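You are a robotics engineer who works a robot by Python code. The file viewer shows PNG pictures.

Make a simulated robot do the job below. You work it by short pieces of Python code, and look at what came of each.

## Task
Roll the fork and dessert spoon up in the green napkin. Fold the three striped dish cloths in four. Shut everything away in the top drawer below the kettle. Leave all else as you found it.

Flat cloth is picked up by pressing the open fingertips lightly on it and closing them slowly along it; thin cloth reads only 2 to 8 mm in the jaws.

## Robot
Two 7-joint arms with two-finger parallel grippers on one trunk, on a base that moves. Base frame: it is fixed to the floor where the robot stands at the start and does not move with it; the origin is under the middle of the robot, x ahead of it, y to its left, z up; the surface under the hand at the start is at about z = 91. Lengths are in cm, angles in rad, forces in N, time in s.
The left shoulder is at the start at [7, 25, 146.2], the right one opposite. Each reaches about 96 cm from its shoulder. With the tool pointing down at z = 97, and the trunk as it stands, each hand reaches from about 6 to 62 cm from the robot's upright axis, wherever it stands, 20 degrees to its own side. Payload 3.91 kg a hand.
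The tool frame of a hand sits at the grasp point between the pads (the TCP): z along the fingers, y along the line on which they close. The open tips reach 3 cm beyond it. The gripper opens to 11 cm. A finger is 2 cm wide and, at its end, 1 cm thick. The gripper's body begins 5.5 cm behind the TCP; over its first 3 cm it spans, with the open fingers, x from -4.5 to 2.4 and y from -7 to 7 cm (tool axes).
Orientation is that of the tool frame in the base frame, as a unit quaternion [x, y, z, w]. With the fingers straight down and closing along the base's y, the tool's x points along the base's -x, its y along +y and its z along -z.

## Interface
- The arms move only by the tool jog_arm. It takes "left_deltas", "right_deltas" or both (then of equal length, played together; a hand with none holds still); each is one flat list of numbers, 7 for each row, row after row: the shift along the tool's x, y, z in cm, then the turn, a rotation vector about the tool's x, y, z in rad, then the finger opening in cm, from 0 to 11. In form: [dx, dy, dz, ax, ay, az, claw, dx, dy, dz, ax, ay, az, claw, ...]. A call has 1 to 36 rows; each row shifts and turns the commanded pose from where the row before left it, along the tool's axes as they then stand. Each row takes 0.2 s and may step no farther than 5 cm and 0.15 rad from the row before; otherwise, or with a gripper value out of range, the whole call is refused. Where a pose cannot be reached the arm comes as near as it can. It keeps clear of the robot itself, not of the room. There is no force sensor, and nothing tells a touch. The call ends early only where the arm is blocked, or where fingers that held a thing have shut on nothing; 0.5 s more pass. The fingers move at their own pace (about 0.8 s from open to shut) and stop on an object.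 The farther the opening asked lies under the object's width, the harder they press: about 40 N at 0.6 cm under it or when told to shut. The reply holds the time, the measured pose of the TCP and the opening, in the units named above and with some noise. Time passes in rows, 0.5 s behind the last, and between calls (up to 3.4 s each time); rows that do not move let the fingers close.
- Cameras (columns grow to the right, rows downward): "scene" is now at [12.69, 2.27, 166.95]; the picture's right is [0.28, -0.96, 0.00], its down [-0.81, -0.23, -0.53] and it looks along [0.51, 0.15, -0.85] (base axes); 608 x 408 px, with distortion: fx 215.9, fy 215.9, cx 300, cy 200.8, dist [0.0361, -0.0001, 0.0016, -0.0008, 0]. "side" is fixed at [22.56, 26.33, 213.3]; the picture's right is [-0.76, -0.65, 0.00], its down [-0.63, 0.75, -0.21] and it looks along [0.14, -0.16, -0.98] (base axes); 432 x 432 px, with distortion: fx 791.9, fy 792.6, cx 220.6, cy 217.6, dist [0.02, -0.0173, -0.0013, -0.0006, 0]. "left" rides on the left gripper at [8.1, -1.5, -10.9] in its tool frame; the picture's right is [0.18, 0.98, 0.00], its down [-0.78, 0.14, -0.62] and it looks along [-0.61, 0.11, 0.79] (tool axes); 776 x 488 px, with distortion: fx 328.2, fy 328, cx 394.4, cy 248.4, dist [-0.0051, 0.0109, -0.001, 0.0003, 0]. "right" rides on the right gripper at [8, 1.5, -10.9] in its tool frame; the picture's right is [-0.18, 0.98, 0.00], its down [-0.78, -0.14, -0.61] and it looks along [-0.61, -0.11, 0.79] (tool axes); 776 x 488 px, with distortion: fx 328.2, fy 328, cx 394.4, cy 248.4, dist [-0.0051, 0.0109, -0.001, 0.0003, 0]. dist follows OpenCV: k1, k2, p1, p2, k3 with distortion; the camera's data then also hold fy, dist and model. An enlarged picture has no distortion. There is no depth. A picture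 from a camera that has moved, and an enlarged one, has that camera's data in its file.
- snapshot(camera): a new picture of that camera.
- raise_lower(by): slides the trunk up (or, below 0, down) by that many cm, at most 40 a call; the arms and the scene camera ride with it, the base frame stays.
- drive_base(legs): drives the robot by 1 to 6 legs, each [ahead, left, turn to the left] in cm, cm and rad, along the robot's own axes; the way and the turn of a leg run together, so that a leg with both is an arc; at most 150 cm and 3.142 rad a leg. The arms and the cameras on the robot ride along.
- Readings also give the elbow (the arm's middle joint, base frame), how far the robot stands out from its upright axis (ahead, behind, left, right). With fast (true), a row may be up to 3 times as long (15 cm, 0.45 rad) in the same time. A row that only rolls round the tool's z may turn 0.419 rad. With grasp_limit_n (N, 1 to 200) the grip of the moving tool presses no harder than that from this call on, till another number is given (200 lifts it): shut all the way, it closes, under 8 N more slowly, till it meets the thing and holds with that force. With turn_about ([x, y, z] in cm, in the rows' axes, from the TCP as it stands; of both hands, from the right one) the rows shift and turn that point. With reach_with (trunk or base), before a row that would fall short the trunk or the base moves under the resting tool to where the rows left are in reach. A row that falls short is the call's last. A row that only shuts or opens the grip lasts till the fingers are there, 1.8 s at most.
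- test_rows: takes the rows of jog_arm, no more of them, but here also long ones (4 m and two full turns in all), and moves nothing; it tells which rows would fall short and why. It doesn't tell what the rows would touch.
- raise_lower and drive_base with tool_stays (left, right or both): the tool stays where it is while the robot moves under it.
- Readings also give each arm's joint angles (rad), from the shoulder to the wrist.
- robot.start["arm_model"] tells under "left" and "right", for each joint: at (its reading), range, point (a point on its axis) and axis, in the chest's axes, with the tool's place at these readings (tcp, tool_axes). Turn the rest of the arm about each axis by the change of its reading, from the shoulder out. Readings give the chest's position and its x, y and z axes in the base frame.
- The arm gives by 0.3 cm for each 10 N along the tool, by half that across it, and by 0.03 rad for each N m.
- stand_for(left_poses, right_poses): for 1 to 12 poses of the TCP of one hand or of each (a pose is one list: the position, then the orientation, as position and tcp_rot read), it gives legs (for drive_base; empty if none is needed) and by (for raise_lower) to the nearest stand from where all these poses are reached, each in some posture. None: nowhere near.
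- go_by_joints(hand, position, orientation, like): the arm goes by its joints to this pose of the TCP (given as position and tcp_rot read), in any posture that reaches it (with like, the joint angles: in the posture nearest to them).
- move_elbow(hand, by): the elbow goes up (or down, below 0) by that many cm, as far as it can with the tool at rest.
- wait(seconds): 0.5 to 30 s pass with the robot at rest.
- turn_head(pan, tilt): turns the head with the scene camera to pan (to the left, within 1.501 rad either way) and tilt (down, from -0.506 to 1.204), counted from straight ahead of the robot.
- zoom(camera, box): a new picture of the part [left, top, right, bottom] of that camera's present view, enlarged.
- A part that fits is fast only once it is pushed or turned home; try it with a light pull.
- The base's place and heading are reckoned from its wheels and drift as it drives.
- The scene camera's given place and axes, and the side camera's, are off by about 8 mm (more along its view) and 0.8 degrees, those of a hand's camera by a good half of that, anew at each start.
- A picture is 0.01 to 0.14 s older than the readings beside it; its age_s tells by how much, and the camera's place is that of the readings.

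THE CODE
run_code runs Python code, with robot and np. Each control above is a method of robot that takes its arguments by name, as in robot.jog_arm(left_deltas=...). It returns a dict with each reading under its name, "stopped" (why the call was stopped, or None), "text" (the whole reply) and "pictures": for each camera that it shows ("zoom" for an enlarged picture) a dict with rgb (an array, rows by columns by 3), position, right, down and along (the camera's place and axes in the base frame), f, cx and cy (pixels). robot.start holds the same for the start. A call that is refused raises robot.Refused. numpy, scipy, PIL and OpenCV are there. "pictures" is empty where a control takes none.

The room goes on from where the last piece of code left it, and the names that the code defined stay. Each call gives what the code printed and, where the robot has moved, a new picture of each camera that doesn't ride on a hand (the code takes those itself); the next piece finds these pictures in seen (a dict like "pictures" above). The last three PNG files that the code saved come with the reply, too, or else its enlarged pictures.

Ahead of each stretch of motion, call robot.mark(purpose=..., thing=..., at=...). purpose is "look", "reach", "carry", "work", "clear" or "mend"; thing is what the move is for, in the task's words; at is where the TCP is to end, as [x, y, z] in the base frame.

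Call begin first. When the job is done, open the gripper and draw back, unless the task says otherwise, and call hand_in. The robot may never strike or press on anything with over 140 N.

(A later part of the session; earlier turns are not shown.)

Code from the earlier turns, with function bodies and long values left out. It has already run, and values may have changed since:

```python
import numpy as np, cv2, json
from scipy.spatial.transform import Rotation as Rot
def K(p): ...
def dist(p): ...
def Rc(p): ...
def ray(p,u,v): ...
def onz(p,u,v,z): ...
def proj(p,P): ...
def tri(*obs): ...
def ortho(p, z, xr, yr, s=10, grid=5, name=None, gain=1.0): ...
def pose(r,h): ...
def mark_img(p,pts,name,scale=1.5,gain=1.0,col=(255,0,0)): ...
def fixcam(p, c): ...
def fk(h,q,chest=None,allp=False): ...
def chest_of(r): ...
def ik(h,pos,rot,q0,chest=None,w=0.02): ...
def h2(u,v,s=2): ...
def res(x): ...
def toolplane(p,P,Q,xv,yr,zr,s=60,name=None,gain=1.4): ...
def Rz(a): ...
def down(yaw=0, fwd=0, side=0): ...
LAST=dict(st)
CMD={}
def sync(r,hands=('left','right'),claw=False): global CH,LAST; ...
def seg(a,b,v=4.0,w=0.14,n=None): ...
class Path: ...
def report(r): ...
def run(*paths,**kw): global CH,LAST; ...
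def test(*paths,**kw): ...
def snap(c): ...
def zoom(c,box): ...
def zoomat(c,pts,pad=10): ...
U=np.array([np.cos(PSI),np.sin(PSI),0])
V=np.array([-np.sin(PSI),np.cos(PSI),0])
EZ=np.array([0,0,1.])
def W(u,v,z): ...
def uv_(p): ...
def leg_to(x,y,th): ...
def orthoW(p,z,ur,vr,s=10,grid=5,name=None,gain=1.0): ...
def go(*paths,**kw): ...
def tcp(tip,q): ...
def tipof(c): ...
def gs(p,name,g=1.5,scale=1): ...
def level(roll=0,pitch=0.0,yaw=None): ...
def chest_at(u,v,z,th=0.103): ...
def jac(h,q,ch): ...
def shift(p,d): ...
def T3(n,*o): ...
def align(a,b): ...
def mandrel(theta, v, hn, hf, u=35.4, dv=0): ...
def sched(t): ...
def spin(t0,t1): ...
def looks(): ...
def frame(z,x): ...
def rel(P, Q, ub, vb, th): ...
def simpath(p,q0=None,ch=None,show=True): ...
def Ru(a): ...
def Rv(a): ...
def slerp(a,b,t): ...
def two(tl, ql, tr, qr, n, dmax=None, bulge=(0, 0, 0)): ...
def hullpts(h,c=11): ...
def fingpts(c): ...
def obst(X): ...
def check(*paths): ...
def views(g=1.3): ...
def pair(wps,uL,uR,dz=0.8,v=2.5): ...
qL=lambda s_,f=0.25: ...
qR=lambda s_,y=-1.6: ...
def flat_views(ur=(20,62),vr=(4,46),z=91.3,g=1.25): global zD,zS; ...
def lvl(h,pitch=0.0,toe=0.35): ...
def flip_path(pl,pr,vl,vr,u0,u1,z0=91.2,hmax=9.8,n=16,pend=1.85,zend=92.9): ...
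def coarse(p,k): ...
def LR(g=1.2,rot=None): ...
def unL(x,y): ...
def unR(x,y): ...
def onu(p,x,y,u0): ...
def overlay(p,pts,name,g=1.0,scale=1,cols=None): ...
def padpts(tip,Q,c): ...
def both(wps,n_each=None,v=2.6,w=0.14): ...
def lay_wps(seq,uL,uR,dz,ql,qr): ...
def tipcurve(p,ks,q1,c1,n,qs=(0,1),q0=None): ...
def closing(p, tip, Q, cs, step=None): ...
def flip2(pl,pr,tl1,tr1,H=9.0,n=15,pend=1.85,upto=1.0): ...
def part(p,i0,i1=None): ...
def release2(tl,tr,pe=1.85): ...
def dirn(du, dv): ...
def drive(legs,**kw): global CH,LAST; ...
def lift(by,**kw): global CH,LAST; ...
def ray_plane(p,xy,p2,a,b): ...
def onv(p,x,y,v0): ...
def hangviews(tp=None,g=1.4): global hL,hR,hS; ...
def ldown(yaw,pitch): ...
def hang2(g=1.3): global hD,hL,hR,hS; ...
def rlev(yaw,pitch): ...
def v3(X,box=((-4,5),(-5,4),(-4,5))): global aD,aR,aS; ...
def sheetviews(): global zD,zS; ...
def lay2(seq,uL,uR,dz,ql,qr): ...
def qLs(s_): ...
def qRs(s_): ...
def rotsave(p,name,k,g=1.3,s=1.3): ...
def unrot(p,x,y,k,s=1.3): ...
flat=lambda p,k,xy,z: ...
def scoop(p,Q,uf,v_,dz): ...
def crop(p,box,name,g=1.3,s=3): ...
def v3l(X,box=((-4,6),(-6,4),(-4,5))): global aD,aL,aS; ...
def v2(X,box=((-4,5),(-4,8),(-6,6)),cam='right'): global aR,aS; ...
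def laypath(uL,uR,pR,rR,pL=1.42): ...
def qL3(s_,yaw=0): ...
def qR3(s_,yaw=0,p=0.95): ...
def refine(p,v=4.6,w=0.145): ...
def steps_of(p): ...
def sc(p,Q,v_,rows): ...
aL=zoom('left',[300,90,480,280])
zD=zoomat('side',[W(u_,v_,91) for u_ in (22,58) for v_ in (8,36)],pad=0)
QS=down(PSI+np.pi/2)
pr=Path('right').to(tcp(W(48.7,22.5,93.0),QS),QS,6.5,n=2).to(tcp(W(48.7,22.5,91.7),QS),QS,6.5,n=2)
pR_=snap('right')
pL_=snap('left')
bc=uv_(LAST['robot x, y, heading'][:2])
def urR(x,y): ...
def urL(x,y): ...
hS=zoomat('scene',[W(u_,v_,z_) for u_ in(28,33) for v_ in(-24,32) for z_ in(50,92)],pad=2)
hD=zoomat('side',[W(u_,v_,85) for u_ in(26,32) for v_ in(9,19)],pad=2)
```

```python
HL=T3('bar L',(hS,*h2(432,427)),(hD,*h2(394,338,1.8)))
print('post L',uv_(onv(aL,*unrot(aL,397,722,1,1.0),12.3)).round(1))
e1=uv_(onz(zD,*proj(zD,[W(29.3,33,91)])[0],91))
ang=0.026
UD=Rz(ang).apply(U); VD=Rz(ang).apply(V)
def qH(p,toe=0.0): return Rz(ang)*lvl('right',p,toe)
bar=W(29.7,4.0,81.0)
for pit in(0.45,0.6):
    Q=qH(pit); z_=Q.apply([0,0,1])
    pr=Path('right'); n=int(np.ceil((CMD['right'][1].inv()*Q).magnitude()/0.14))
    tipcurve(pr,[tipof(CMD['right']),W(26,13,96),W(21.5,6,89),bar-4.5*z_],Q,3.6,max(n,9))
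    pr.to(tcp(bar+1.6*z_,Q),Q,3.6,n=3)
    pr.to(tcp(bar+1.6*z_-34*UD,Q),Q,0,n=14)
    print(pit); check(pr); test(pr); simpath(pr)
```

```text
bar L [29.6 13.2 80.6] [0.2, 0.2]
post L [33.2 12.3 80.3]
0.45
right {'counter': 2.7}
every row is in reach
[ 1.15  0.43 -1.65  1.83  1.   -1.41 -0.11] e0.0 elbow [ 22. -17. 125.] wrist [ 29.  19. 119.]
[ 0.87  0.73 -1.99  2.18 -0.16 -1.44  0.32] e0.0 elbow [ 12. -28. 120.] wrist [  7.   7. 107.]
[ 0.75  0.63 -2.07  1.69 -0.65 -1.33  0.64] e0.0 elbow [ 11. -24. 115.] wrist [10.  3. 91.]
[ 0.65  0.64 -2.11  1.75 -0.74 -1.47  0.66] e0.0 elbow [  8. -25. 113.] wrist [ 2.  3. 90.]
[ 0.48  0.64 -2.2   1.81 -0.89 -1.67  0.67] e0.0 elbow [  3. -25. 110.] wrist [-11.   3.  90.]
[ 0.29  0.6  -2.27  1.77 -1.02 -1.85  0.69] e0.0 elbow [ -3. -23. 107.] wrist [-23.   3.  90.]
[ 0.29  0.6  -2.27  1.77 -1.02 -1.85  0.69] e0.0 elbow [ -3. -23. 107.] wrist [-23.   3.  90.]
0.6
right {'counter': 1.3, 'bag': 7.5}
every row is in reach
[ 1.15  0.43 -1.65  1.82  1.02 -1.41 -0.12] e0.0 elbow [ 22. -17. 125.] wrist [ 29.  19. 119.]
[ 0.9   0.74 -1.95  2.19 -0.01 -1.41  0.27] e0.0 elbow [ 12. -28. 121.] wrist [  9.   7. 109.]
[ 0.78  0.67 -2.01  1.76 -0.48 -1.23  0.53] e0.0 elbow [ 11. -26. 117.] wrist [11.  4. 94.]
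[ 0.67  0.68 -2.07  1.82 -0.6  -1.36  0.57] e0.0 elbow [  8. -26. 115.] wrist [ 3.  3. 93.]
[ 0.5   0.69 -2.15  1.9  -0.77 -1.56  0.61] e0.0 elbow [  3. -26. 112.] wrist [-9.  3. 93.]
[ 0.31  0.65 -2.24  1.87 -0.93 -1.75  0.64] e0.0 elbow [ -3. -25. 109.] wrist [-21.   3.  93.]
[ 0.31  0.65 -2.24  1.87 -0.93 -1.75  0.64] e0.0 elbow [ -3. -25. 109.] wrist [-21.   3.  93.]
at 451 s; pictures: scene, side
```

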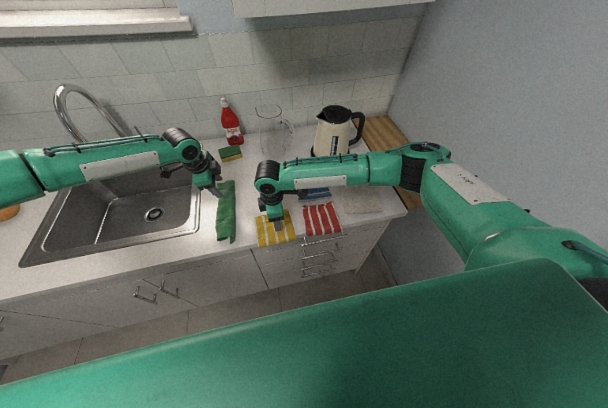

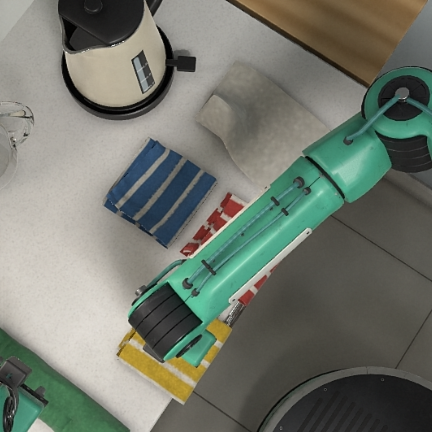

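```python
QH=qH(0.32); zh=QH.apply([0,0,1]); bar=W(29.85,3.8,80.8)
pr=Path('right'); n=int(np.ceil((CMD['right'][1].inv()*QH).magnitude()/0.14))
tipcurve(pr,[tipof(CMD['right']),W(26,13.5,97),W(21.5,6.5,90),bar-6*zh],QH,3.8,max(n,10)+2)
pr.to(tcp(bar-3.5*zh,QH),QH,3.8,n=1)
QG=ldown(0,1.5)
pl=Path('left'); tipcurve(pl,[tipof(CMD['left']),W(44,40.3,101.5)],QG,8.5,len(pr.L))
check(pl,pr); print(steps_of(pl),steps_of(pr)); simpath(pl)
print([uv_(tipof(x)).round(1).tolist() for x in pr.L[:5]])
robot.mark(purpose='reach',thing='top drawer handle',at=[float(x) for x in tcp(bar+1.8*zh,QH)])
r=go(pl,pr)
aR=zoom('right',[230,60,560,330]); rotsave(aR,'a.png',-1,1.3,1.3); gs(snap('left'),'b.png',1.0,1.3)
hS=zoomat('scene',[W(u_,v_,z_) for u_ in(20,33) for v_ in(-10,16) for z_ in(74,92)],pad=2); gs(hS,'c.png',1.5,2)
```

```text
left {}
right {}
between 15.2
(np.float64(0.26), np.float64(0.121), 13) (np.float64(3.13), np.float64(0.104), 13)
[ 1.46  0.6  -1.85  1.51  1.5  -1.05 -0.77] e0.0 elbow [ 22.  69. 136.] wrist [ 44.  42. 124.]
[ 1.47  0.6  -1.86  1.51  1.51 -1.07 -1.01] e0.0 elbow [ 22.  69. 136.] wrist [ 44.  42. 124.]
[ 1.48  0.59 -1.87  1.51  1.51 -1.09 -1.24] e0.0 elbow [ 22.  69. 137.] wrist [ 44.  42. 124.]
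[ 1.49  0.59 -1.88  1.52  1.51 -1.11 -1.47] e0.0 elbow [ 22.  68. 137.] wrist [ 44.  41. 124.]
[ 1.5   0.58 -1.9   1.54  1.5  -1.12 -1.69] e0.0 elbow [ 22.  68. 137.] wrist [ 44.  41. 124.]
[ 1.51  0.58 -1.92  1.55  1.48 -1.13 -1.9 ] e0.0 elbow [ 23.  68. 138.] wrist [ 43.  41. 124.]
[ 1.52  0.58 -1.94  1.57  1.46 -1.13 -2.1 ] e0.0 elbow [ 23.  68. 138.] wrist [ 42.  40. 123.]
[ 1.52  0.58 -1.94  1.57  1.46 -1.13 -2.1 ] e0.0 elbow [ 23.  68. 138.] wrist [ 42.  40. 123.]
[[31.9, 19.6, 97.0], [29.9, 17.8, 97.0], [28.2, 16.0, 97.0], [26.6, 14.3, 97.0], [25.3, 12.5, 96.8]]
left pos [ 39.74  44.45 104.57] err [-0.03  0.18  0.08] rot err 0.009 grip 8.58 q [1.52, 0.581, -1.937, 1.585, 1.449, -1.147, -2.093] elbow [15.79, 70.09, 137.98]
right pos [23.26  5.75 82.61] err [ 0.03 -0.12 -0.23] rot err 0.003 grip 3.74 q [0.714, 0.604, -2.14, 1.669, -0.784, -1.492, 0.723] elbow [11.99, -22.51, 114.2]
t 453.9 stopped None base [-21.06, 20.86, 0.102] chest [-20.35, 20.88, 140.44]
at 454 s; pictures: scene, side, a.png, b.png, c.png
```

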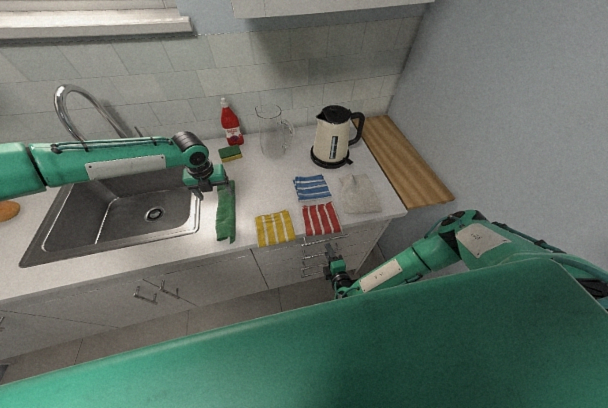

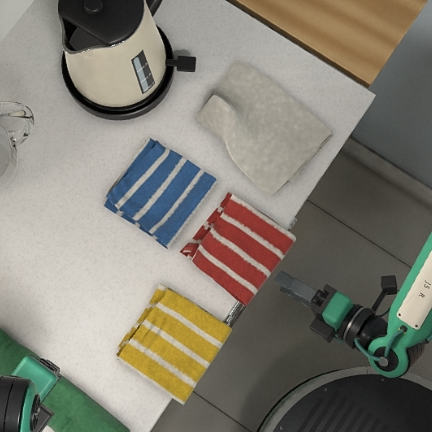

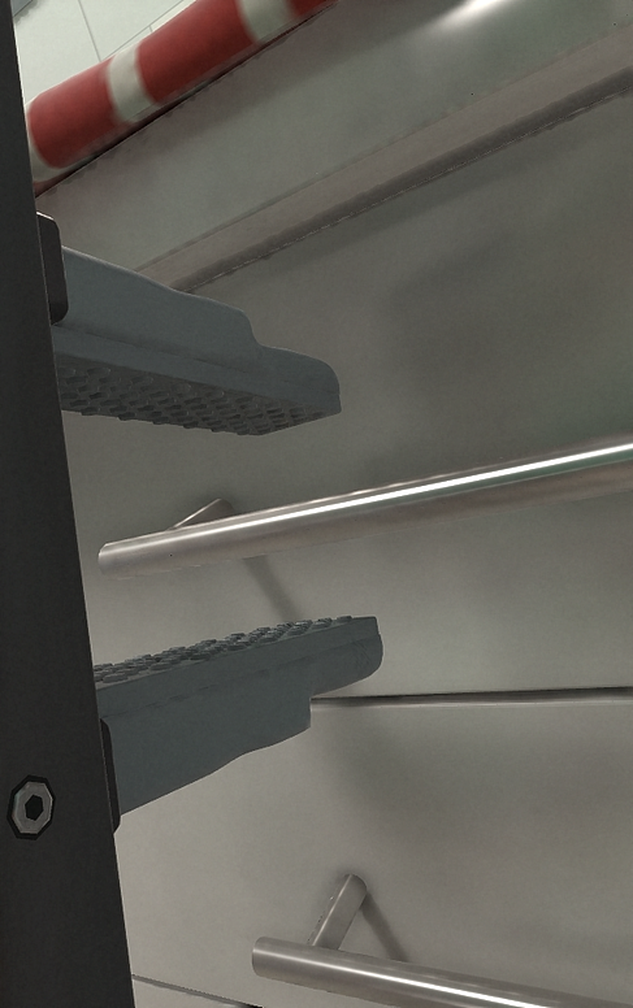

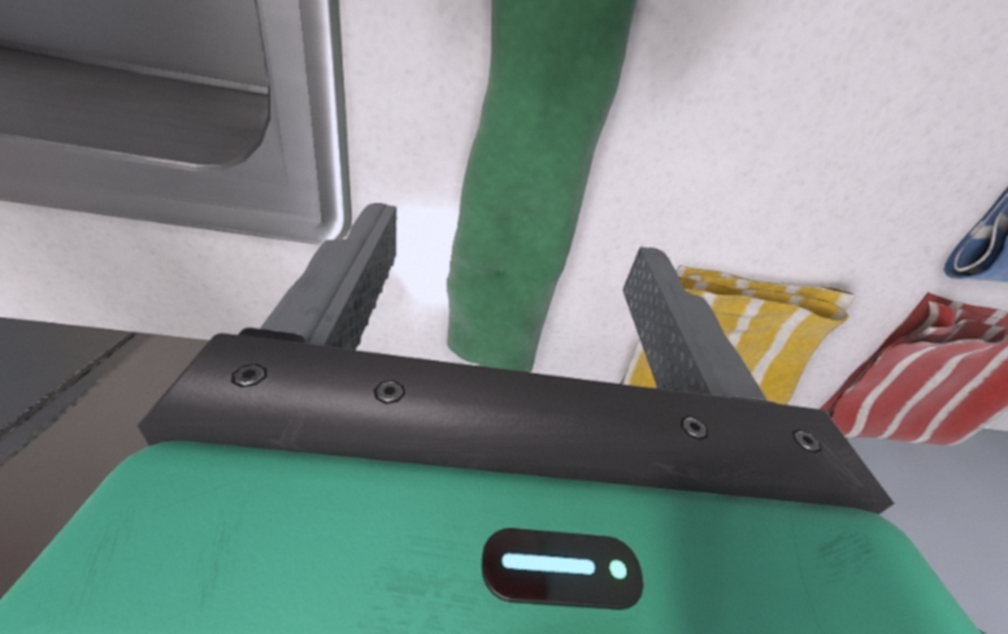

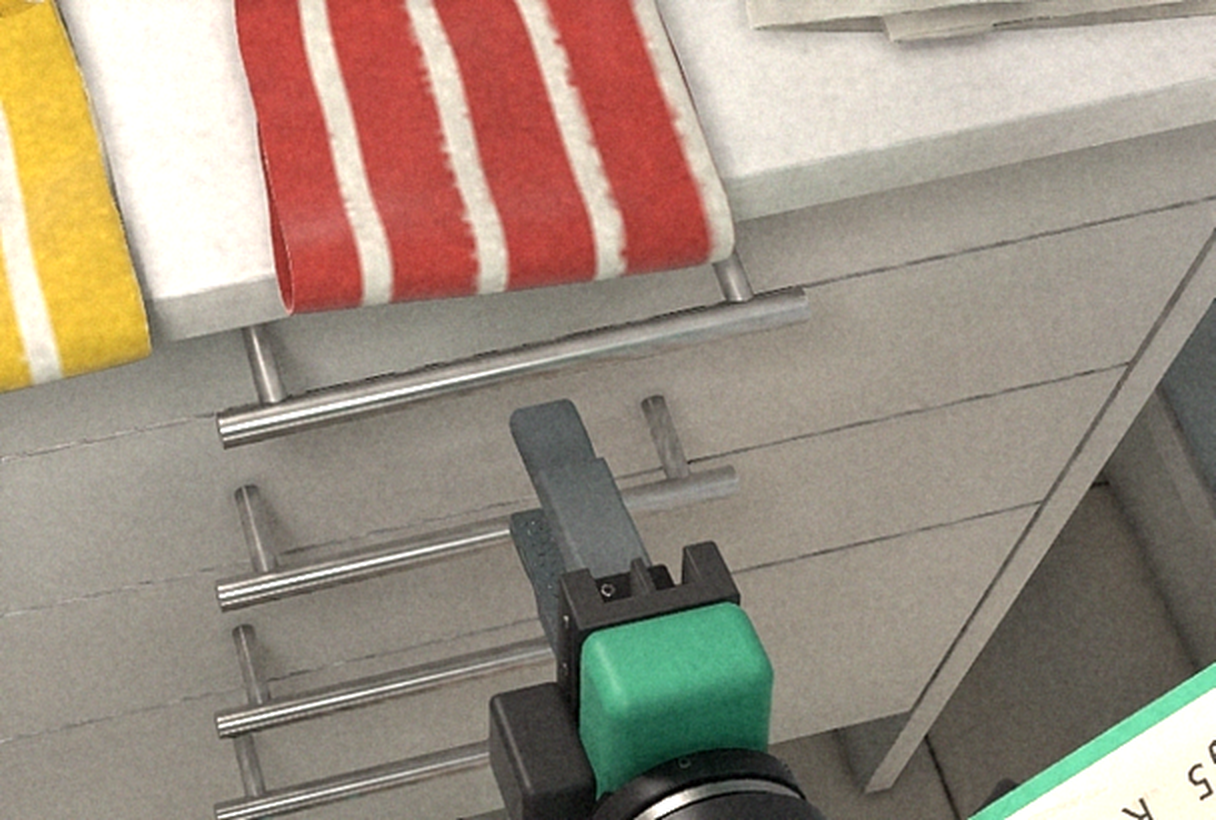

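```python
tm=np.array(LAST['right_position'])+Rot.from_quat(LAST['right_tcp_rot']).apply([0,0,3]); Qm=Rot.from_quat(LAST['right_tcp_rot'])
X=T3('bar L',(hS,*h2(221,430)),(aR,*unrot(aR,100,559,-1)))
for xy in[(300,527),(450,497),(620,465)]:
    for u0 in(29.6,30.0):
        X=onu(aR,*unrot(aR,*xy,-1),u0); print(u0,uv_(X).round(2),Qm.inv().apply(X-tm).round(2))
X=T3('upper finger',(hS,*h2(574,402)),(aR,*unrot(aR,335,378,-1))); print(Qm.inv().apply(X-tm).round(2))
print('front top',uv_(onu(aR,*unrot(aR,480,148,-1),33.4)).round(1),'front bottom',uv_(onu(aR,*unrot(aR,480,697,-1),33.4)).round(1))
```

```text
bar L [29.8 13.3 80.8] [0.24, 0.24]
29.6 [29.6   5.73 80.88] [-2.07 -0.23  3.19]
30.0 [30.    5.98 80.77] [-2.31 -0.26  3.61]
29.6 [29.6   1.95 80.94] [ 1.71 -0.26  3.09]
30.0 [30.    2.1  80.84] [ 1.56 -0.29  3.5 ]
29.6 [29.6  -1.31 80.95] [ 4.97 -0.26  3.01]
30.0 [30.   -1.24 80.85] [ 4.91 -0.29  3.42]
upper finger [27.   2.6 84.1] [0.23, 0.23]
[ 0.99 -2.47 -0.38]
front top [33.4  0.4 87.8] front bottom [33.4  4.2 74.1]
at 454 s; pictures: none, as the robot has not moved
```

```python
bar=W(30.0,3.8,81.03); tH=bar+1.9*zh
pr=Path('right').to(tcp(tH,QH),QH,3.2,n=3); closing(pr,tH,QH,[2.0,0,0],step=zh*0.11)
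r=go(pr)
print(r['right_grip_width'])
if 0.7<r['right_grip_width']<1.6:
    pr=Path('right')
    for d in [0.5,1.3,2.5,4,6,8.5,11,13.5,16,18.5,21,23.5,26,28,29.7,31,32]:
        pr.to(tcp(tH-d*UD,QH),QH,0,n=1)
    robot.mark(purpose='work',thing='top drawer, pull open',at=[float(x) for x in pr.end[0]])
    r=go(pr)
hS=zoomat('scene',[W(u_,v_,z_) for u_ in(-2,45) for v_ in(-26,36) for z_ in(74,92)],pad=2); gs(hS,'a.png',1.5,2); gs(snap('left'),'b.png',1.1,1.3)
```

```text
left pos [ 39.75  44.43 104.57] err [-0.02  0.16  0.08] rot err 0.009 grip 8.58 q [1.522, 0.583, -1.937, 1.587, 1.449, -1.147, -2.091] elbow [15.79, 70.2, 137.98]
right pos [28.55  6.36 81.17] err [-0.02 -0.16 -0.17] rot err 0.004 grip 1.18 q [0.756, 0.564, -2.114, 1.548, -0.735, -1.386, 0.757] elbow [13.48, -20.91, 114.41]
t 455.2 stopped None base [-21.06, 20.86, 0.102] chest [-20.33, 20.86, 140.38]
1.18
left pos [ 39.74  44.45 104.59] err [-0.03  0.18  0.1 ] rot err 0.009 grip 8.58 q [1.52, 0.581, -1.937, 1.581, 1.452, -1.147, -2.094] elbow [15.78, 70.11, 137.99]
right pos [-3.27  2.57 80.93] err [ 0.03 -0.07 -0.45] rot err 0.004 grip 1.18 q [0.115, 0.663, -1.983, 1.676, -1.258, -1.716, 0.642] elbow [-6.22, -26.08, 107.89]
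t 459.0 stopped None base [-21.06, 20.86, 0.102] chest [-20.49, 20.86, 140.38]
at 459 s; pictures: scene, side, a.png, b.png
```

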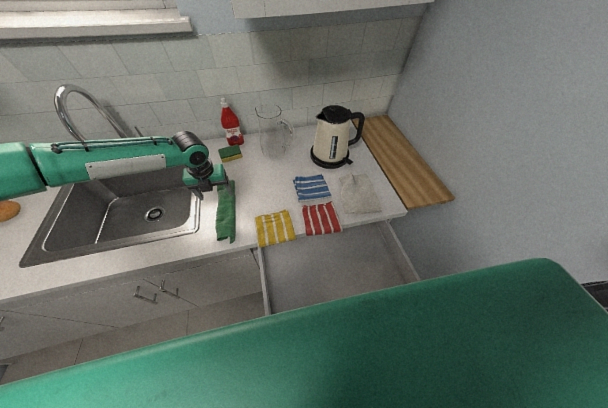

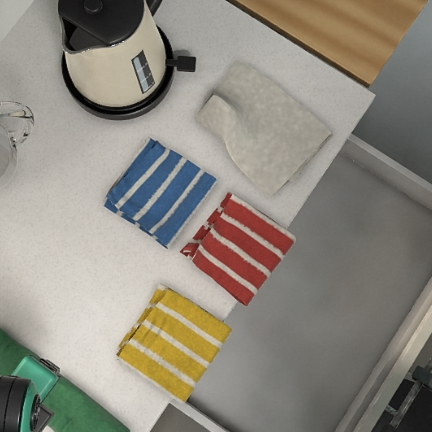

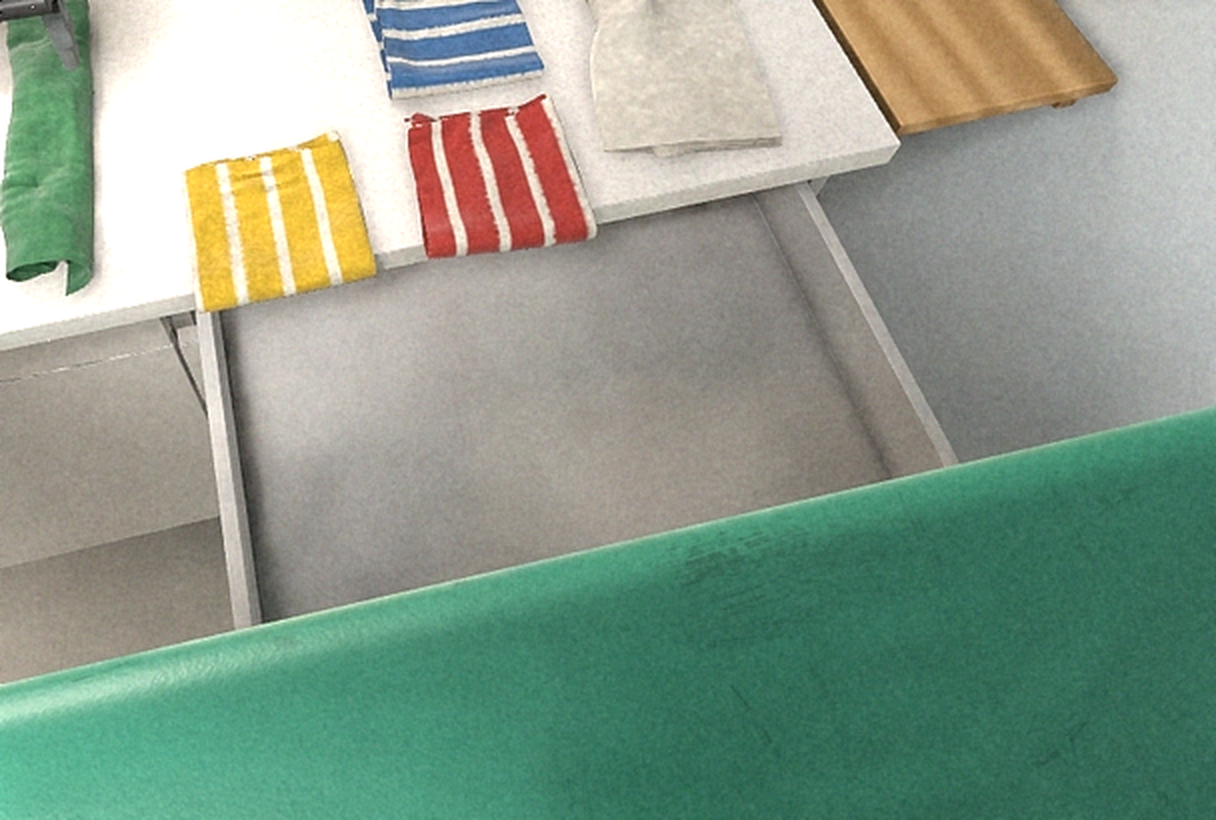

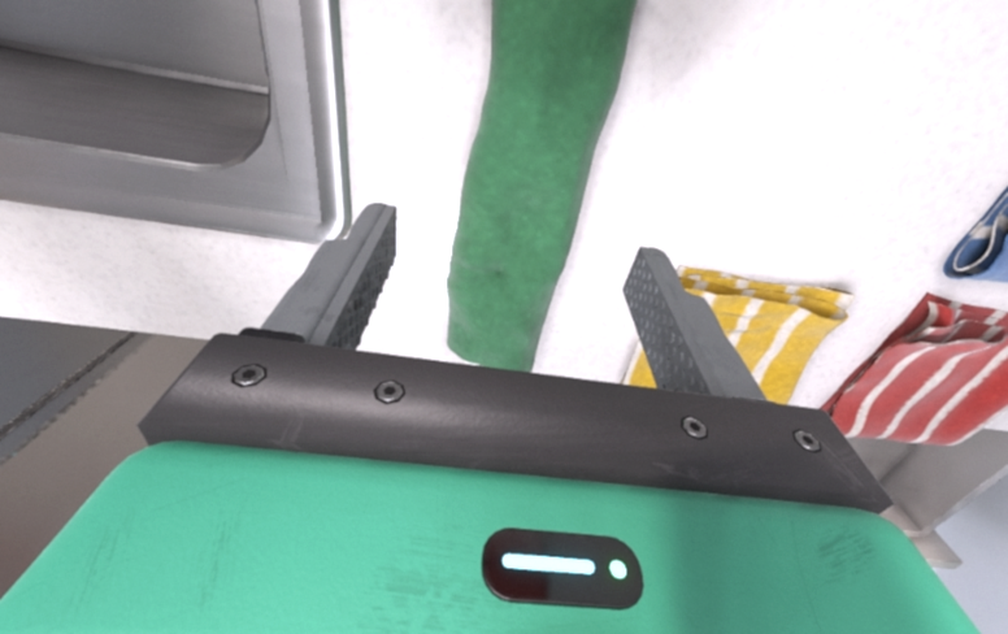

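```python
hD=zoom('side',[150,110,432,432]); gs(hD,'b.png',1.5,2.4); print(hD['rgb'].shape)
for z in(82,83,84,85,86):
    print(z,'scene: right top inner',uv_(onz(hS,*h2(870,330),z)).round(1),'left top inner',uv_(onz(hS,*h2(238,470),z)).round(1))
for z in(75,76,77,78):
    print(z,'scene: right floor edge',uv_(onz(hS,*h2(825,340),z)).round(1))
```

```text
(432, 432, 3)
82 scene: right top inner [ 19.1 -23.7  82. ] left top inner [18.2 28.5 82. ]
83 scene: right top inner [ 18.8 -23.2  83. ] left top inner [17.9 28.5 83. ]
84 scene: right top inner [ 18.5 -22.6  84. ] left top inner [17.6 28.4 84. ]
85 scene: right top inner [ 18.1 -22.   85. ] left top inner [17.3 28.3 85. ]
86 scene: right top inner [ 17.8 -21.5  86. ] left top inner [17.  28.2 86. ]
75 scene: right floor edge [ 21.2 -23.3  75. ]
76 scene: right floor edge [ 20.9 -22.8  76. ]
77 scene: right floor edge [ 20.5 -22.3  77. ]
78 scene: right floor edge [ 20.2 -21.8  78. ]
at 459 s; pictures: b.png
```

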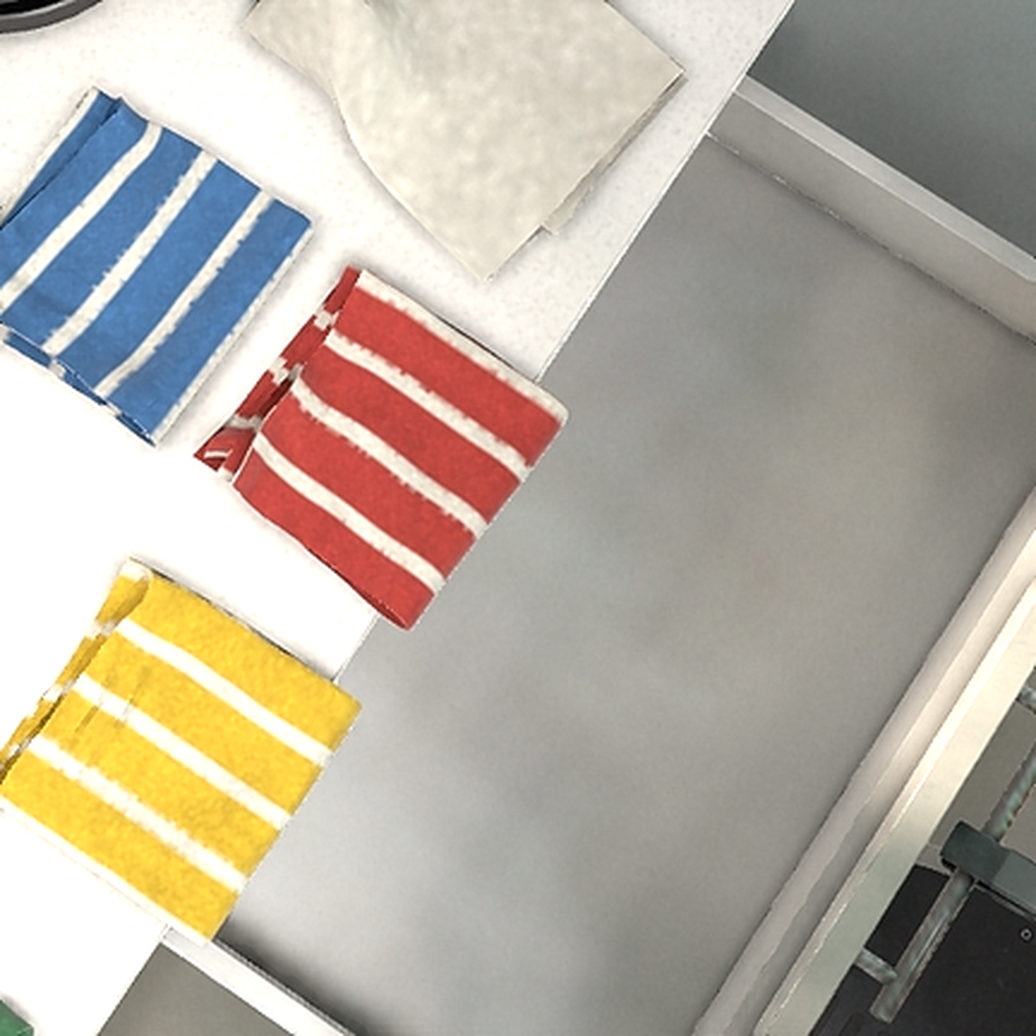

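```python
for z in(75,76,77,78): print(z,'right floor edge',uv_(onz(hD,*h2(900,258,2.4),z)).round(1),'front floor edge',uv_(onz(hD,*h2(850,780,2.4),z)).round(1))
for z in(83,84,85,86): print(z,'right top inner',uv_(onz(hD,*h2(900,198,2.4),z)).round(1),'left top inner',uv_(onz(hD,*h2(290,993,2.4),z)).round(1),'front box top inner',uv_(onz(hD,*h2(870,780,2.4),z)).round(1))
print('front panel top',uv_(onz(hD,*h2(915,780,2.4),87.7)).round(1),uv_(onz(hD,*h2(948,780,2.4),87.7)).round(1))
print('bar',uv_(onz(hD,*h2(915,960,2.4),80.8)).round(1))
pL_=snap('left'); orthoW(pL_,92,(26,64),(30,50),s=22,grid=2,name='o1.png',gain=1.0)
zS=zoomat('scene',[W(u_,v_,91) for u_ in(28,64) for v_ in(30,50)],pad=0); orthoW(zS,92,(26,64),(30,50),s=22,grid=2,name='o2.png',gain=1.3)
```

```text
75 right floor edge [ 18.  -23.3  75. ] front floor edge [ 4.7  2.5 75. ]
76 right floor edge [ 18.1 -23.   76. ] front floor edge [ 4.9  2.6 76. ]
77 right floor edge [ 18.1 -22.7  77. ] front floor edge [ 5.   2.8 77. ]
78 right floor edge [ 18.2 -22.3  78. ] front floor edge [ 5.2  2.9 78. ]
83 right top inner [ 20.2 -23.4  83. ] left top inner [22.9 28.4 83. ] front box top inner [ 5.1  3.1 83. ]
84 right top inner [ 20.2 -23.   84. ] left top inner [22.9 28.4 84. ] front box top inner [ 5.2  3.3 84. ]
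85 right top inner [ 20.2 -22.6  85. ] left top inner [22.9 28.4 85. ] front box top inner [ 5.4  3.5 85. ]
86 right top inner [ 20.3 -22.3  86. ] left top inner [22.9 28.3 86. ] front box top inner [ 5.5  3.6 86. ]
front panel top [ 4.   2.6 87.7] [ 2.7  1.7 87.7]
bar [-2.   9.  80.8]
at 459 s; pictures: o1.png, o2.png
```

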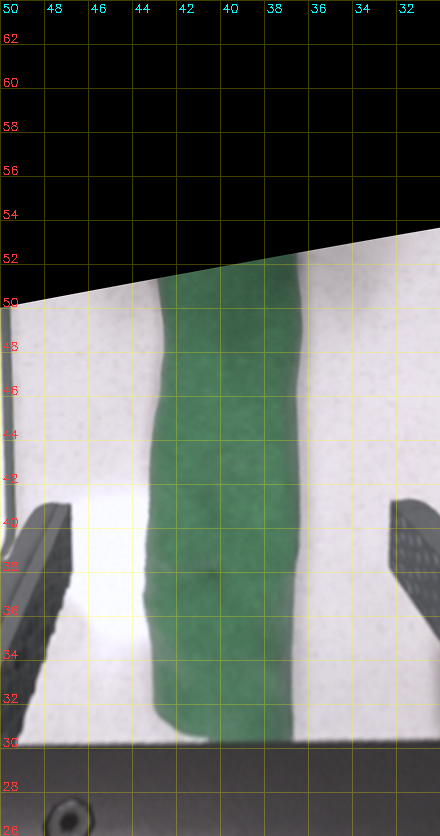

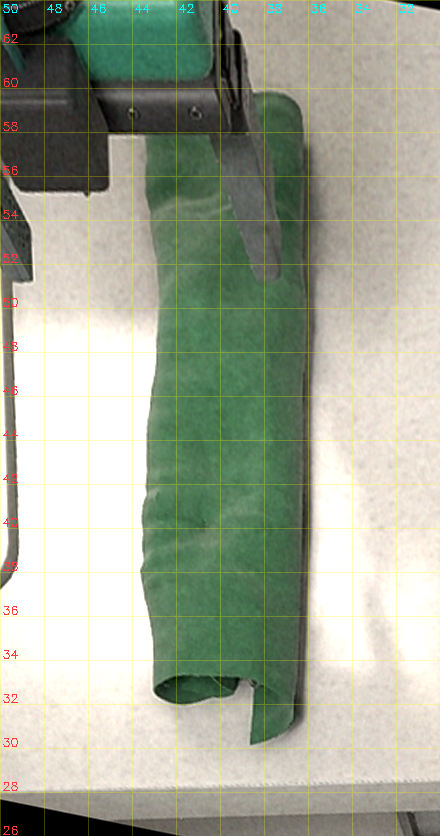

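```python
QG=ldown(0,np.pi/2)
pr=Path('right')
for d in[32.6,33.4,34.3,35.2,36,36.5]: pr.to(tcp(tH-d*UD-EZ*0.2,QH),QH,0,n=1)
tG=W(43.2,39.95,90.85)
pl=Path('left').to(tcp(tG+EZ*4.5,QG),QG,8.8,n=3).to(tcp(tG+EZ*1.0,QG),QG,8.8,n=2).to(tcp(tG,QG),QG,8.8,n=1)
robot.mark(purpose='reach',thing='green napkin roll',at=[float(x) for x in pl.end[0]])
r=go(pl,pr)
gs(snap('left'),'b.png',1.0,1.3)
zS=zoomat('scene',[W(u_,v_,z_) for u_ in(28,62) for v_ in(32,48) for z_ in (91,97)],pad=0); gs(zS,'a.png',1.3,2)
hD=zoom('side',[150,110,432,432]); gs(hD,'c.png',1.5,2.0)
```

```text
left pos [39.24 44.09 93.82] err [ 0.02  0.22 -0.03] rot err 0.006 grip 8.88 q [1.354, 0.49, -1.977, 1.389, 1.45, -1.04, -2.169] elbow [16.91, 67.09, 131.9]
right pos [-7.71  2.02 80.89] err [ 0.06 -0.08 -0.29] rot err 0.006 grip 1.18 q [0.002, 0.66, -1.941, 1.637, -1.344, -1.737, 0.649] elbow [-9.79, -26.29, 107.69]
t 461.3 stopped None base [-21.06, 20.86, 0.102] chest [-20.5, 20.89, 140.37]
at 461 s; pictures: scene, side, b.png, a.png, c.png
```

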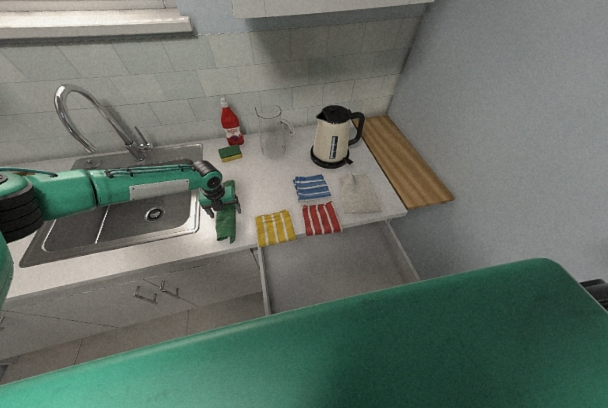

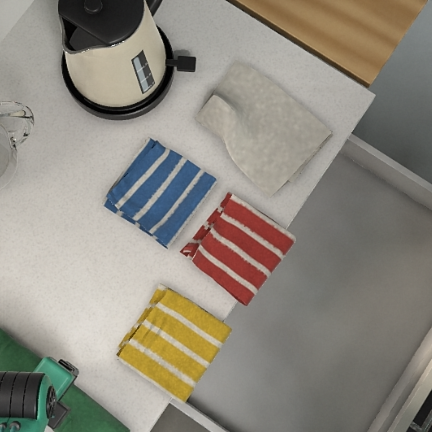

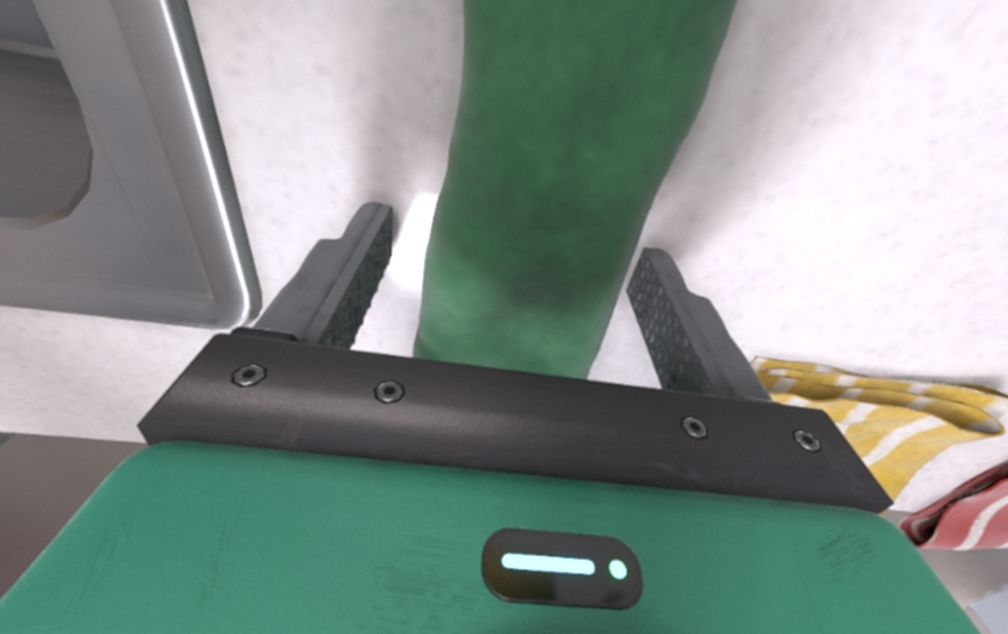

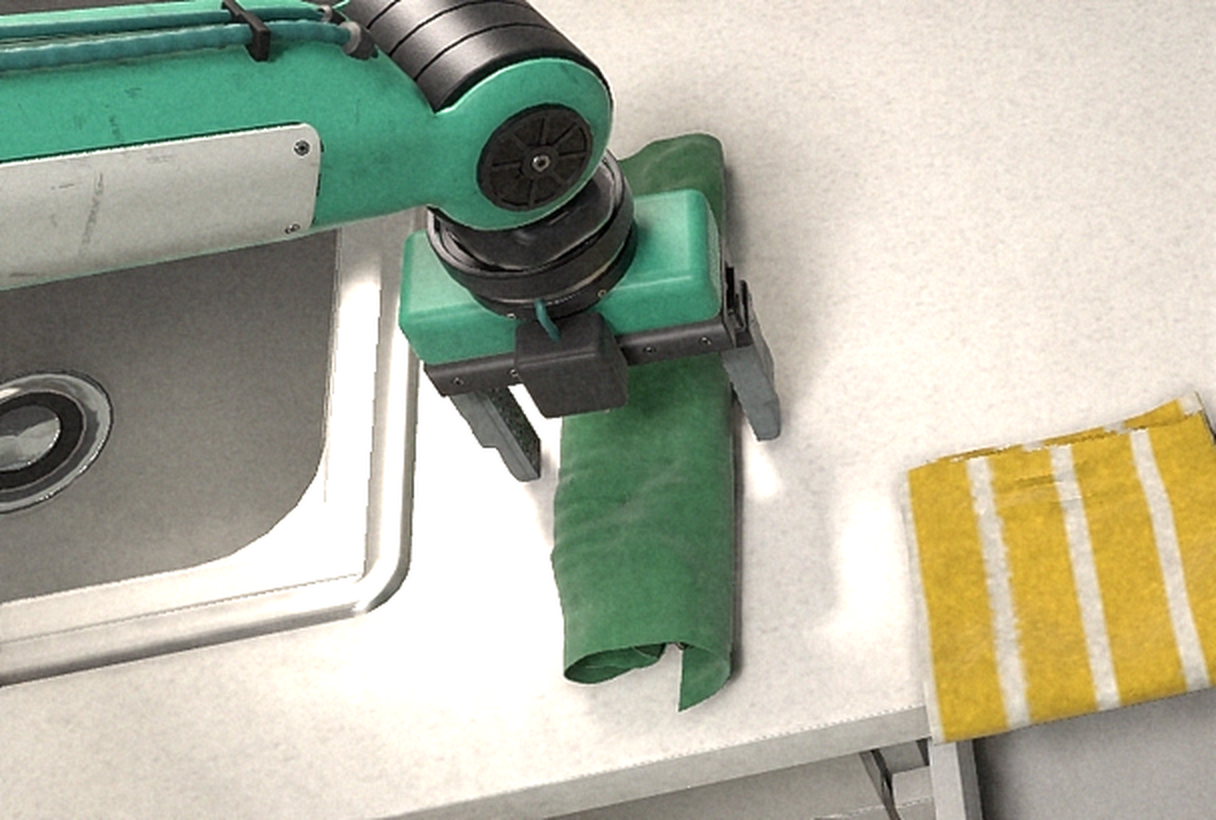

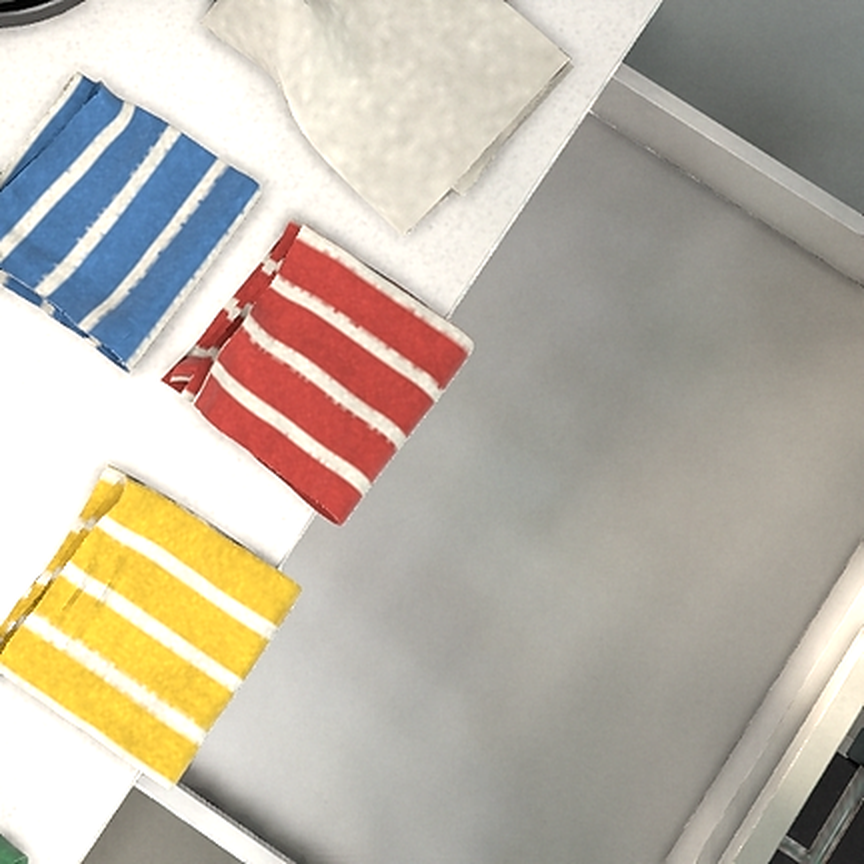

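```python
pl=Path('left'); closing(pl,tG,QG,[7.8,6.8,5.9,5.1,4.4,3.8,3.3,2.9],step=U*0.11)
r=run(pl,grasp_limit_n=7)
gs(snap('left'),'b.png',1.0,1.3)
zS=zoomat('scene',[W(u_,v_,z_) for u_ in(28,62) for v_ in(32,48) for z_ in (91,97)],pad=0); gs(zS,'a.png',1.3,2)
```

```text
left pos [39.22 44.16 93.85] err [0.   0.29 0.  ] rot err 0.006 grip 5.89 q [1.354, 0.494, -1.976, 1.389, 1.449, -1.04, -2.171] elbow [16.78, 67.1, 131.89]
right pos [-7.7   2.02 80.89] err [ 0.07 -0.08 -0.29] rot err 0.006 grip 1.18 q [0.002, 0.66, -1.941, 1.637, -1.342, -1.735, 0.649] elbow [-9.79, -26.29, 107.69]
t 463.4 stopped None base [-21.06, 20.86, 0.102] chest [-20.52, 20.89, 140.37]
at 464 s; pictures: scene, side, b.png, a.png
```

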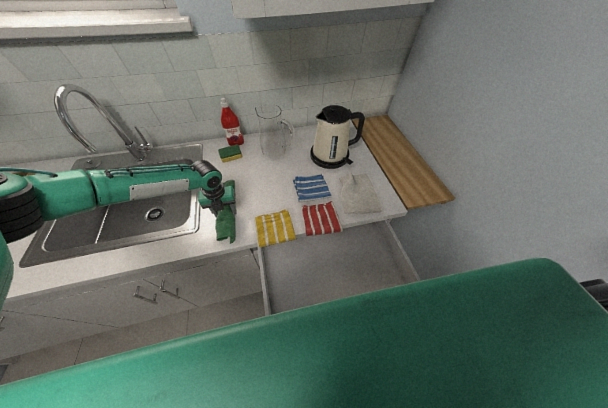

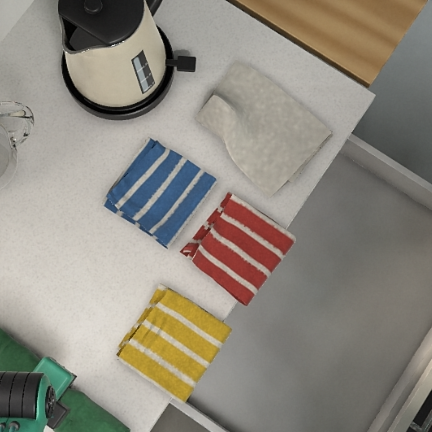

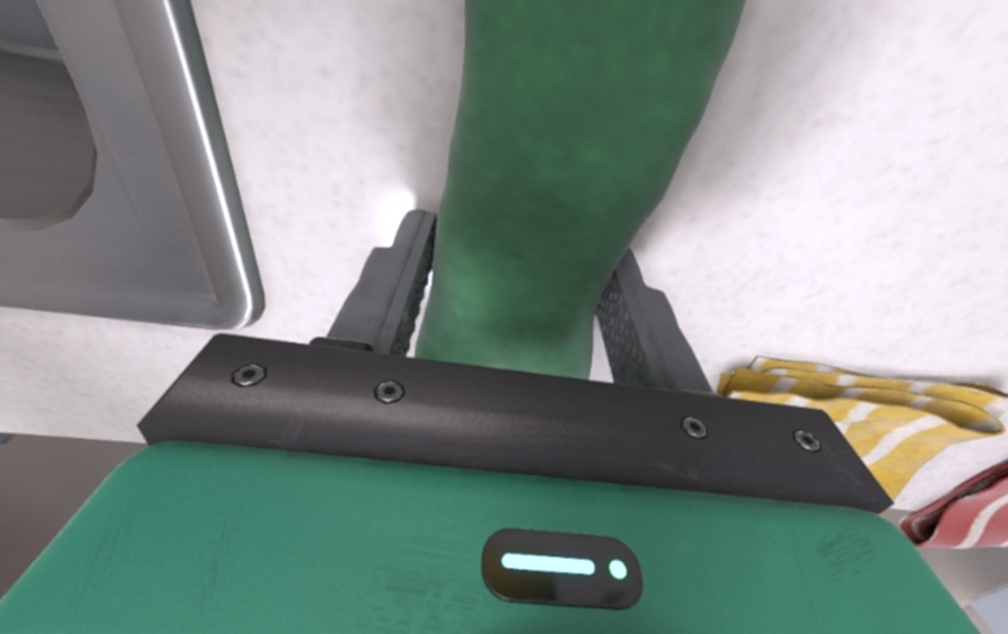

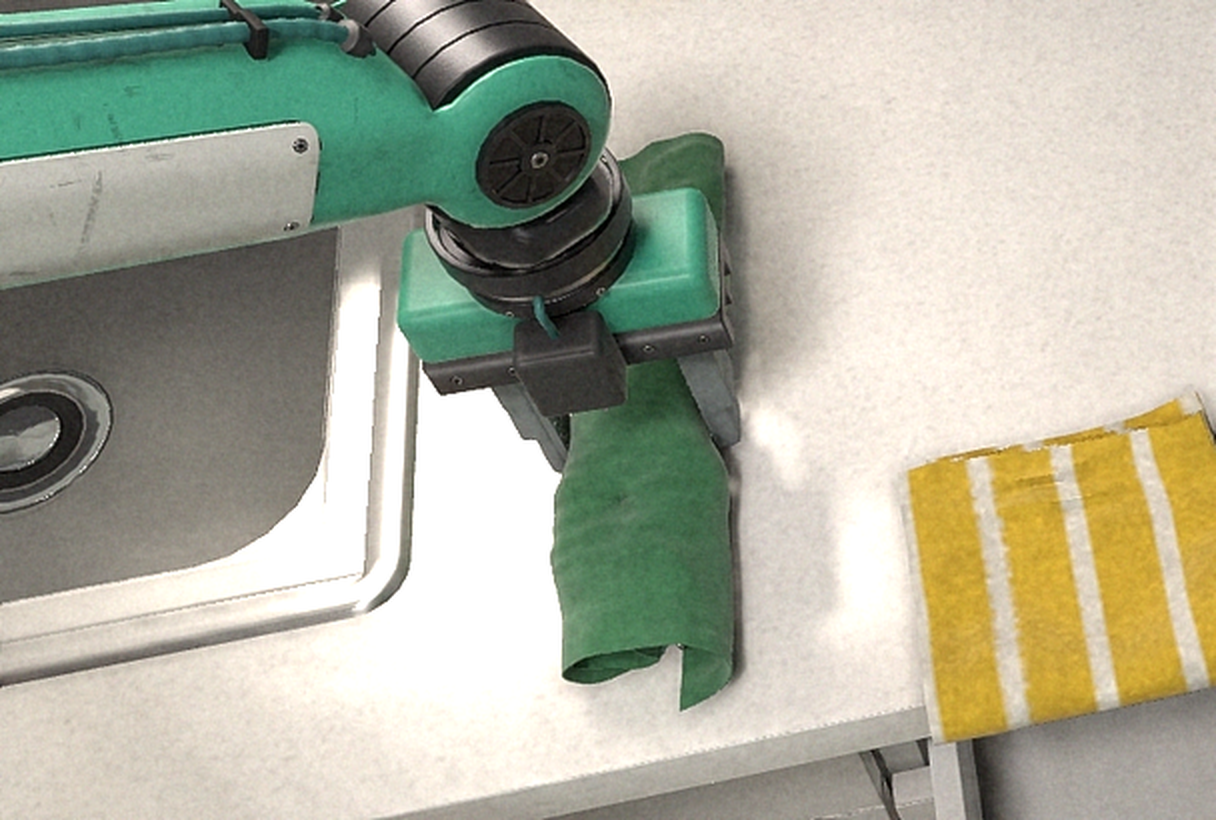

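```python
r=robot.wait(seconds=2.0); print(r['left_grip_width'],r['time_s'])
gs(snap('left'),'b.png',1.0,1.3)
zS=zoomat('scene',[W(u_,v_,z_) for u_ in(28,62) for v_ in(32,48) for z_ in (91,97)],pad=0); gs(zS,'a.png',1.3,2)
```

```text
2.92 465.6
at 466 s; pictures: scene, side, b.png, a.png
```

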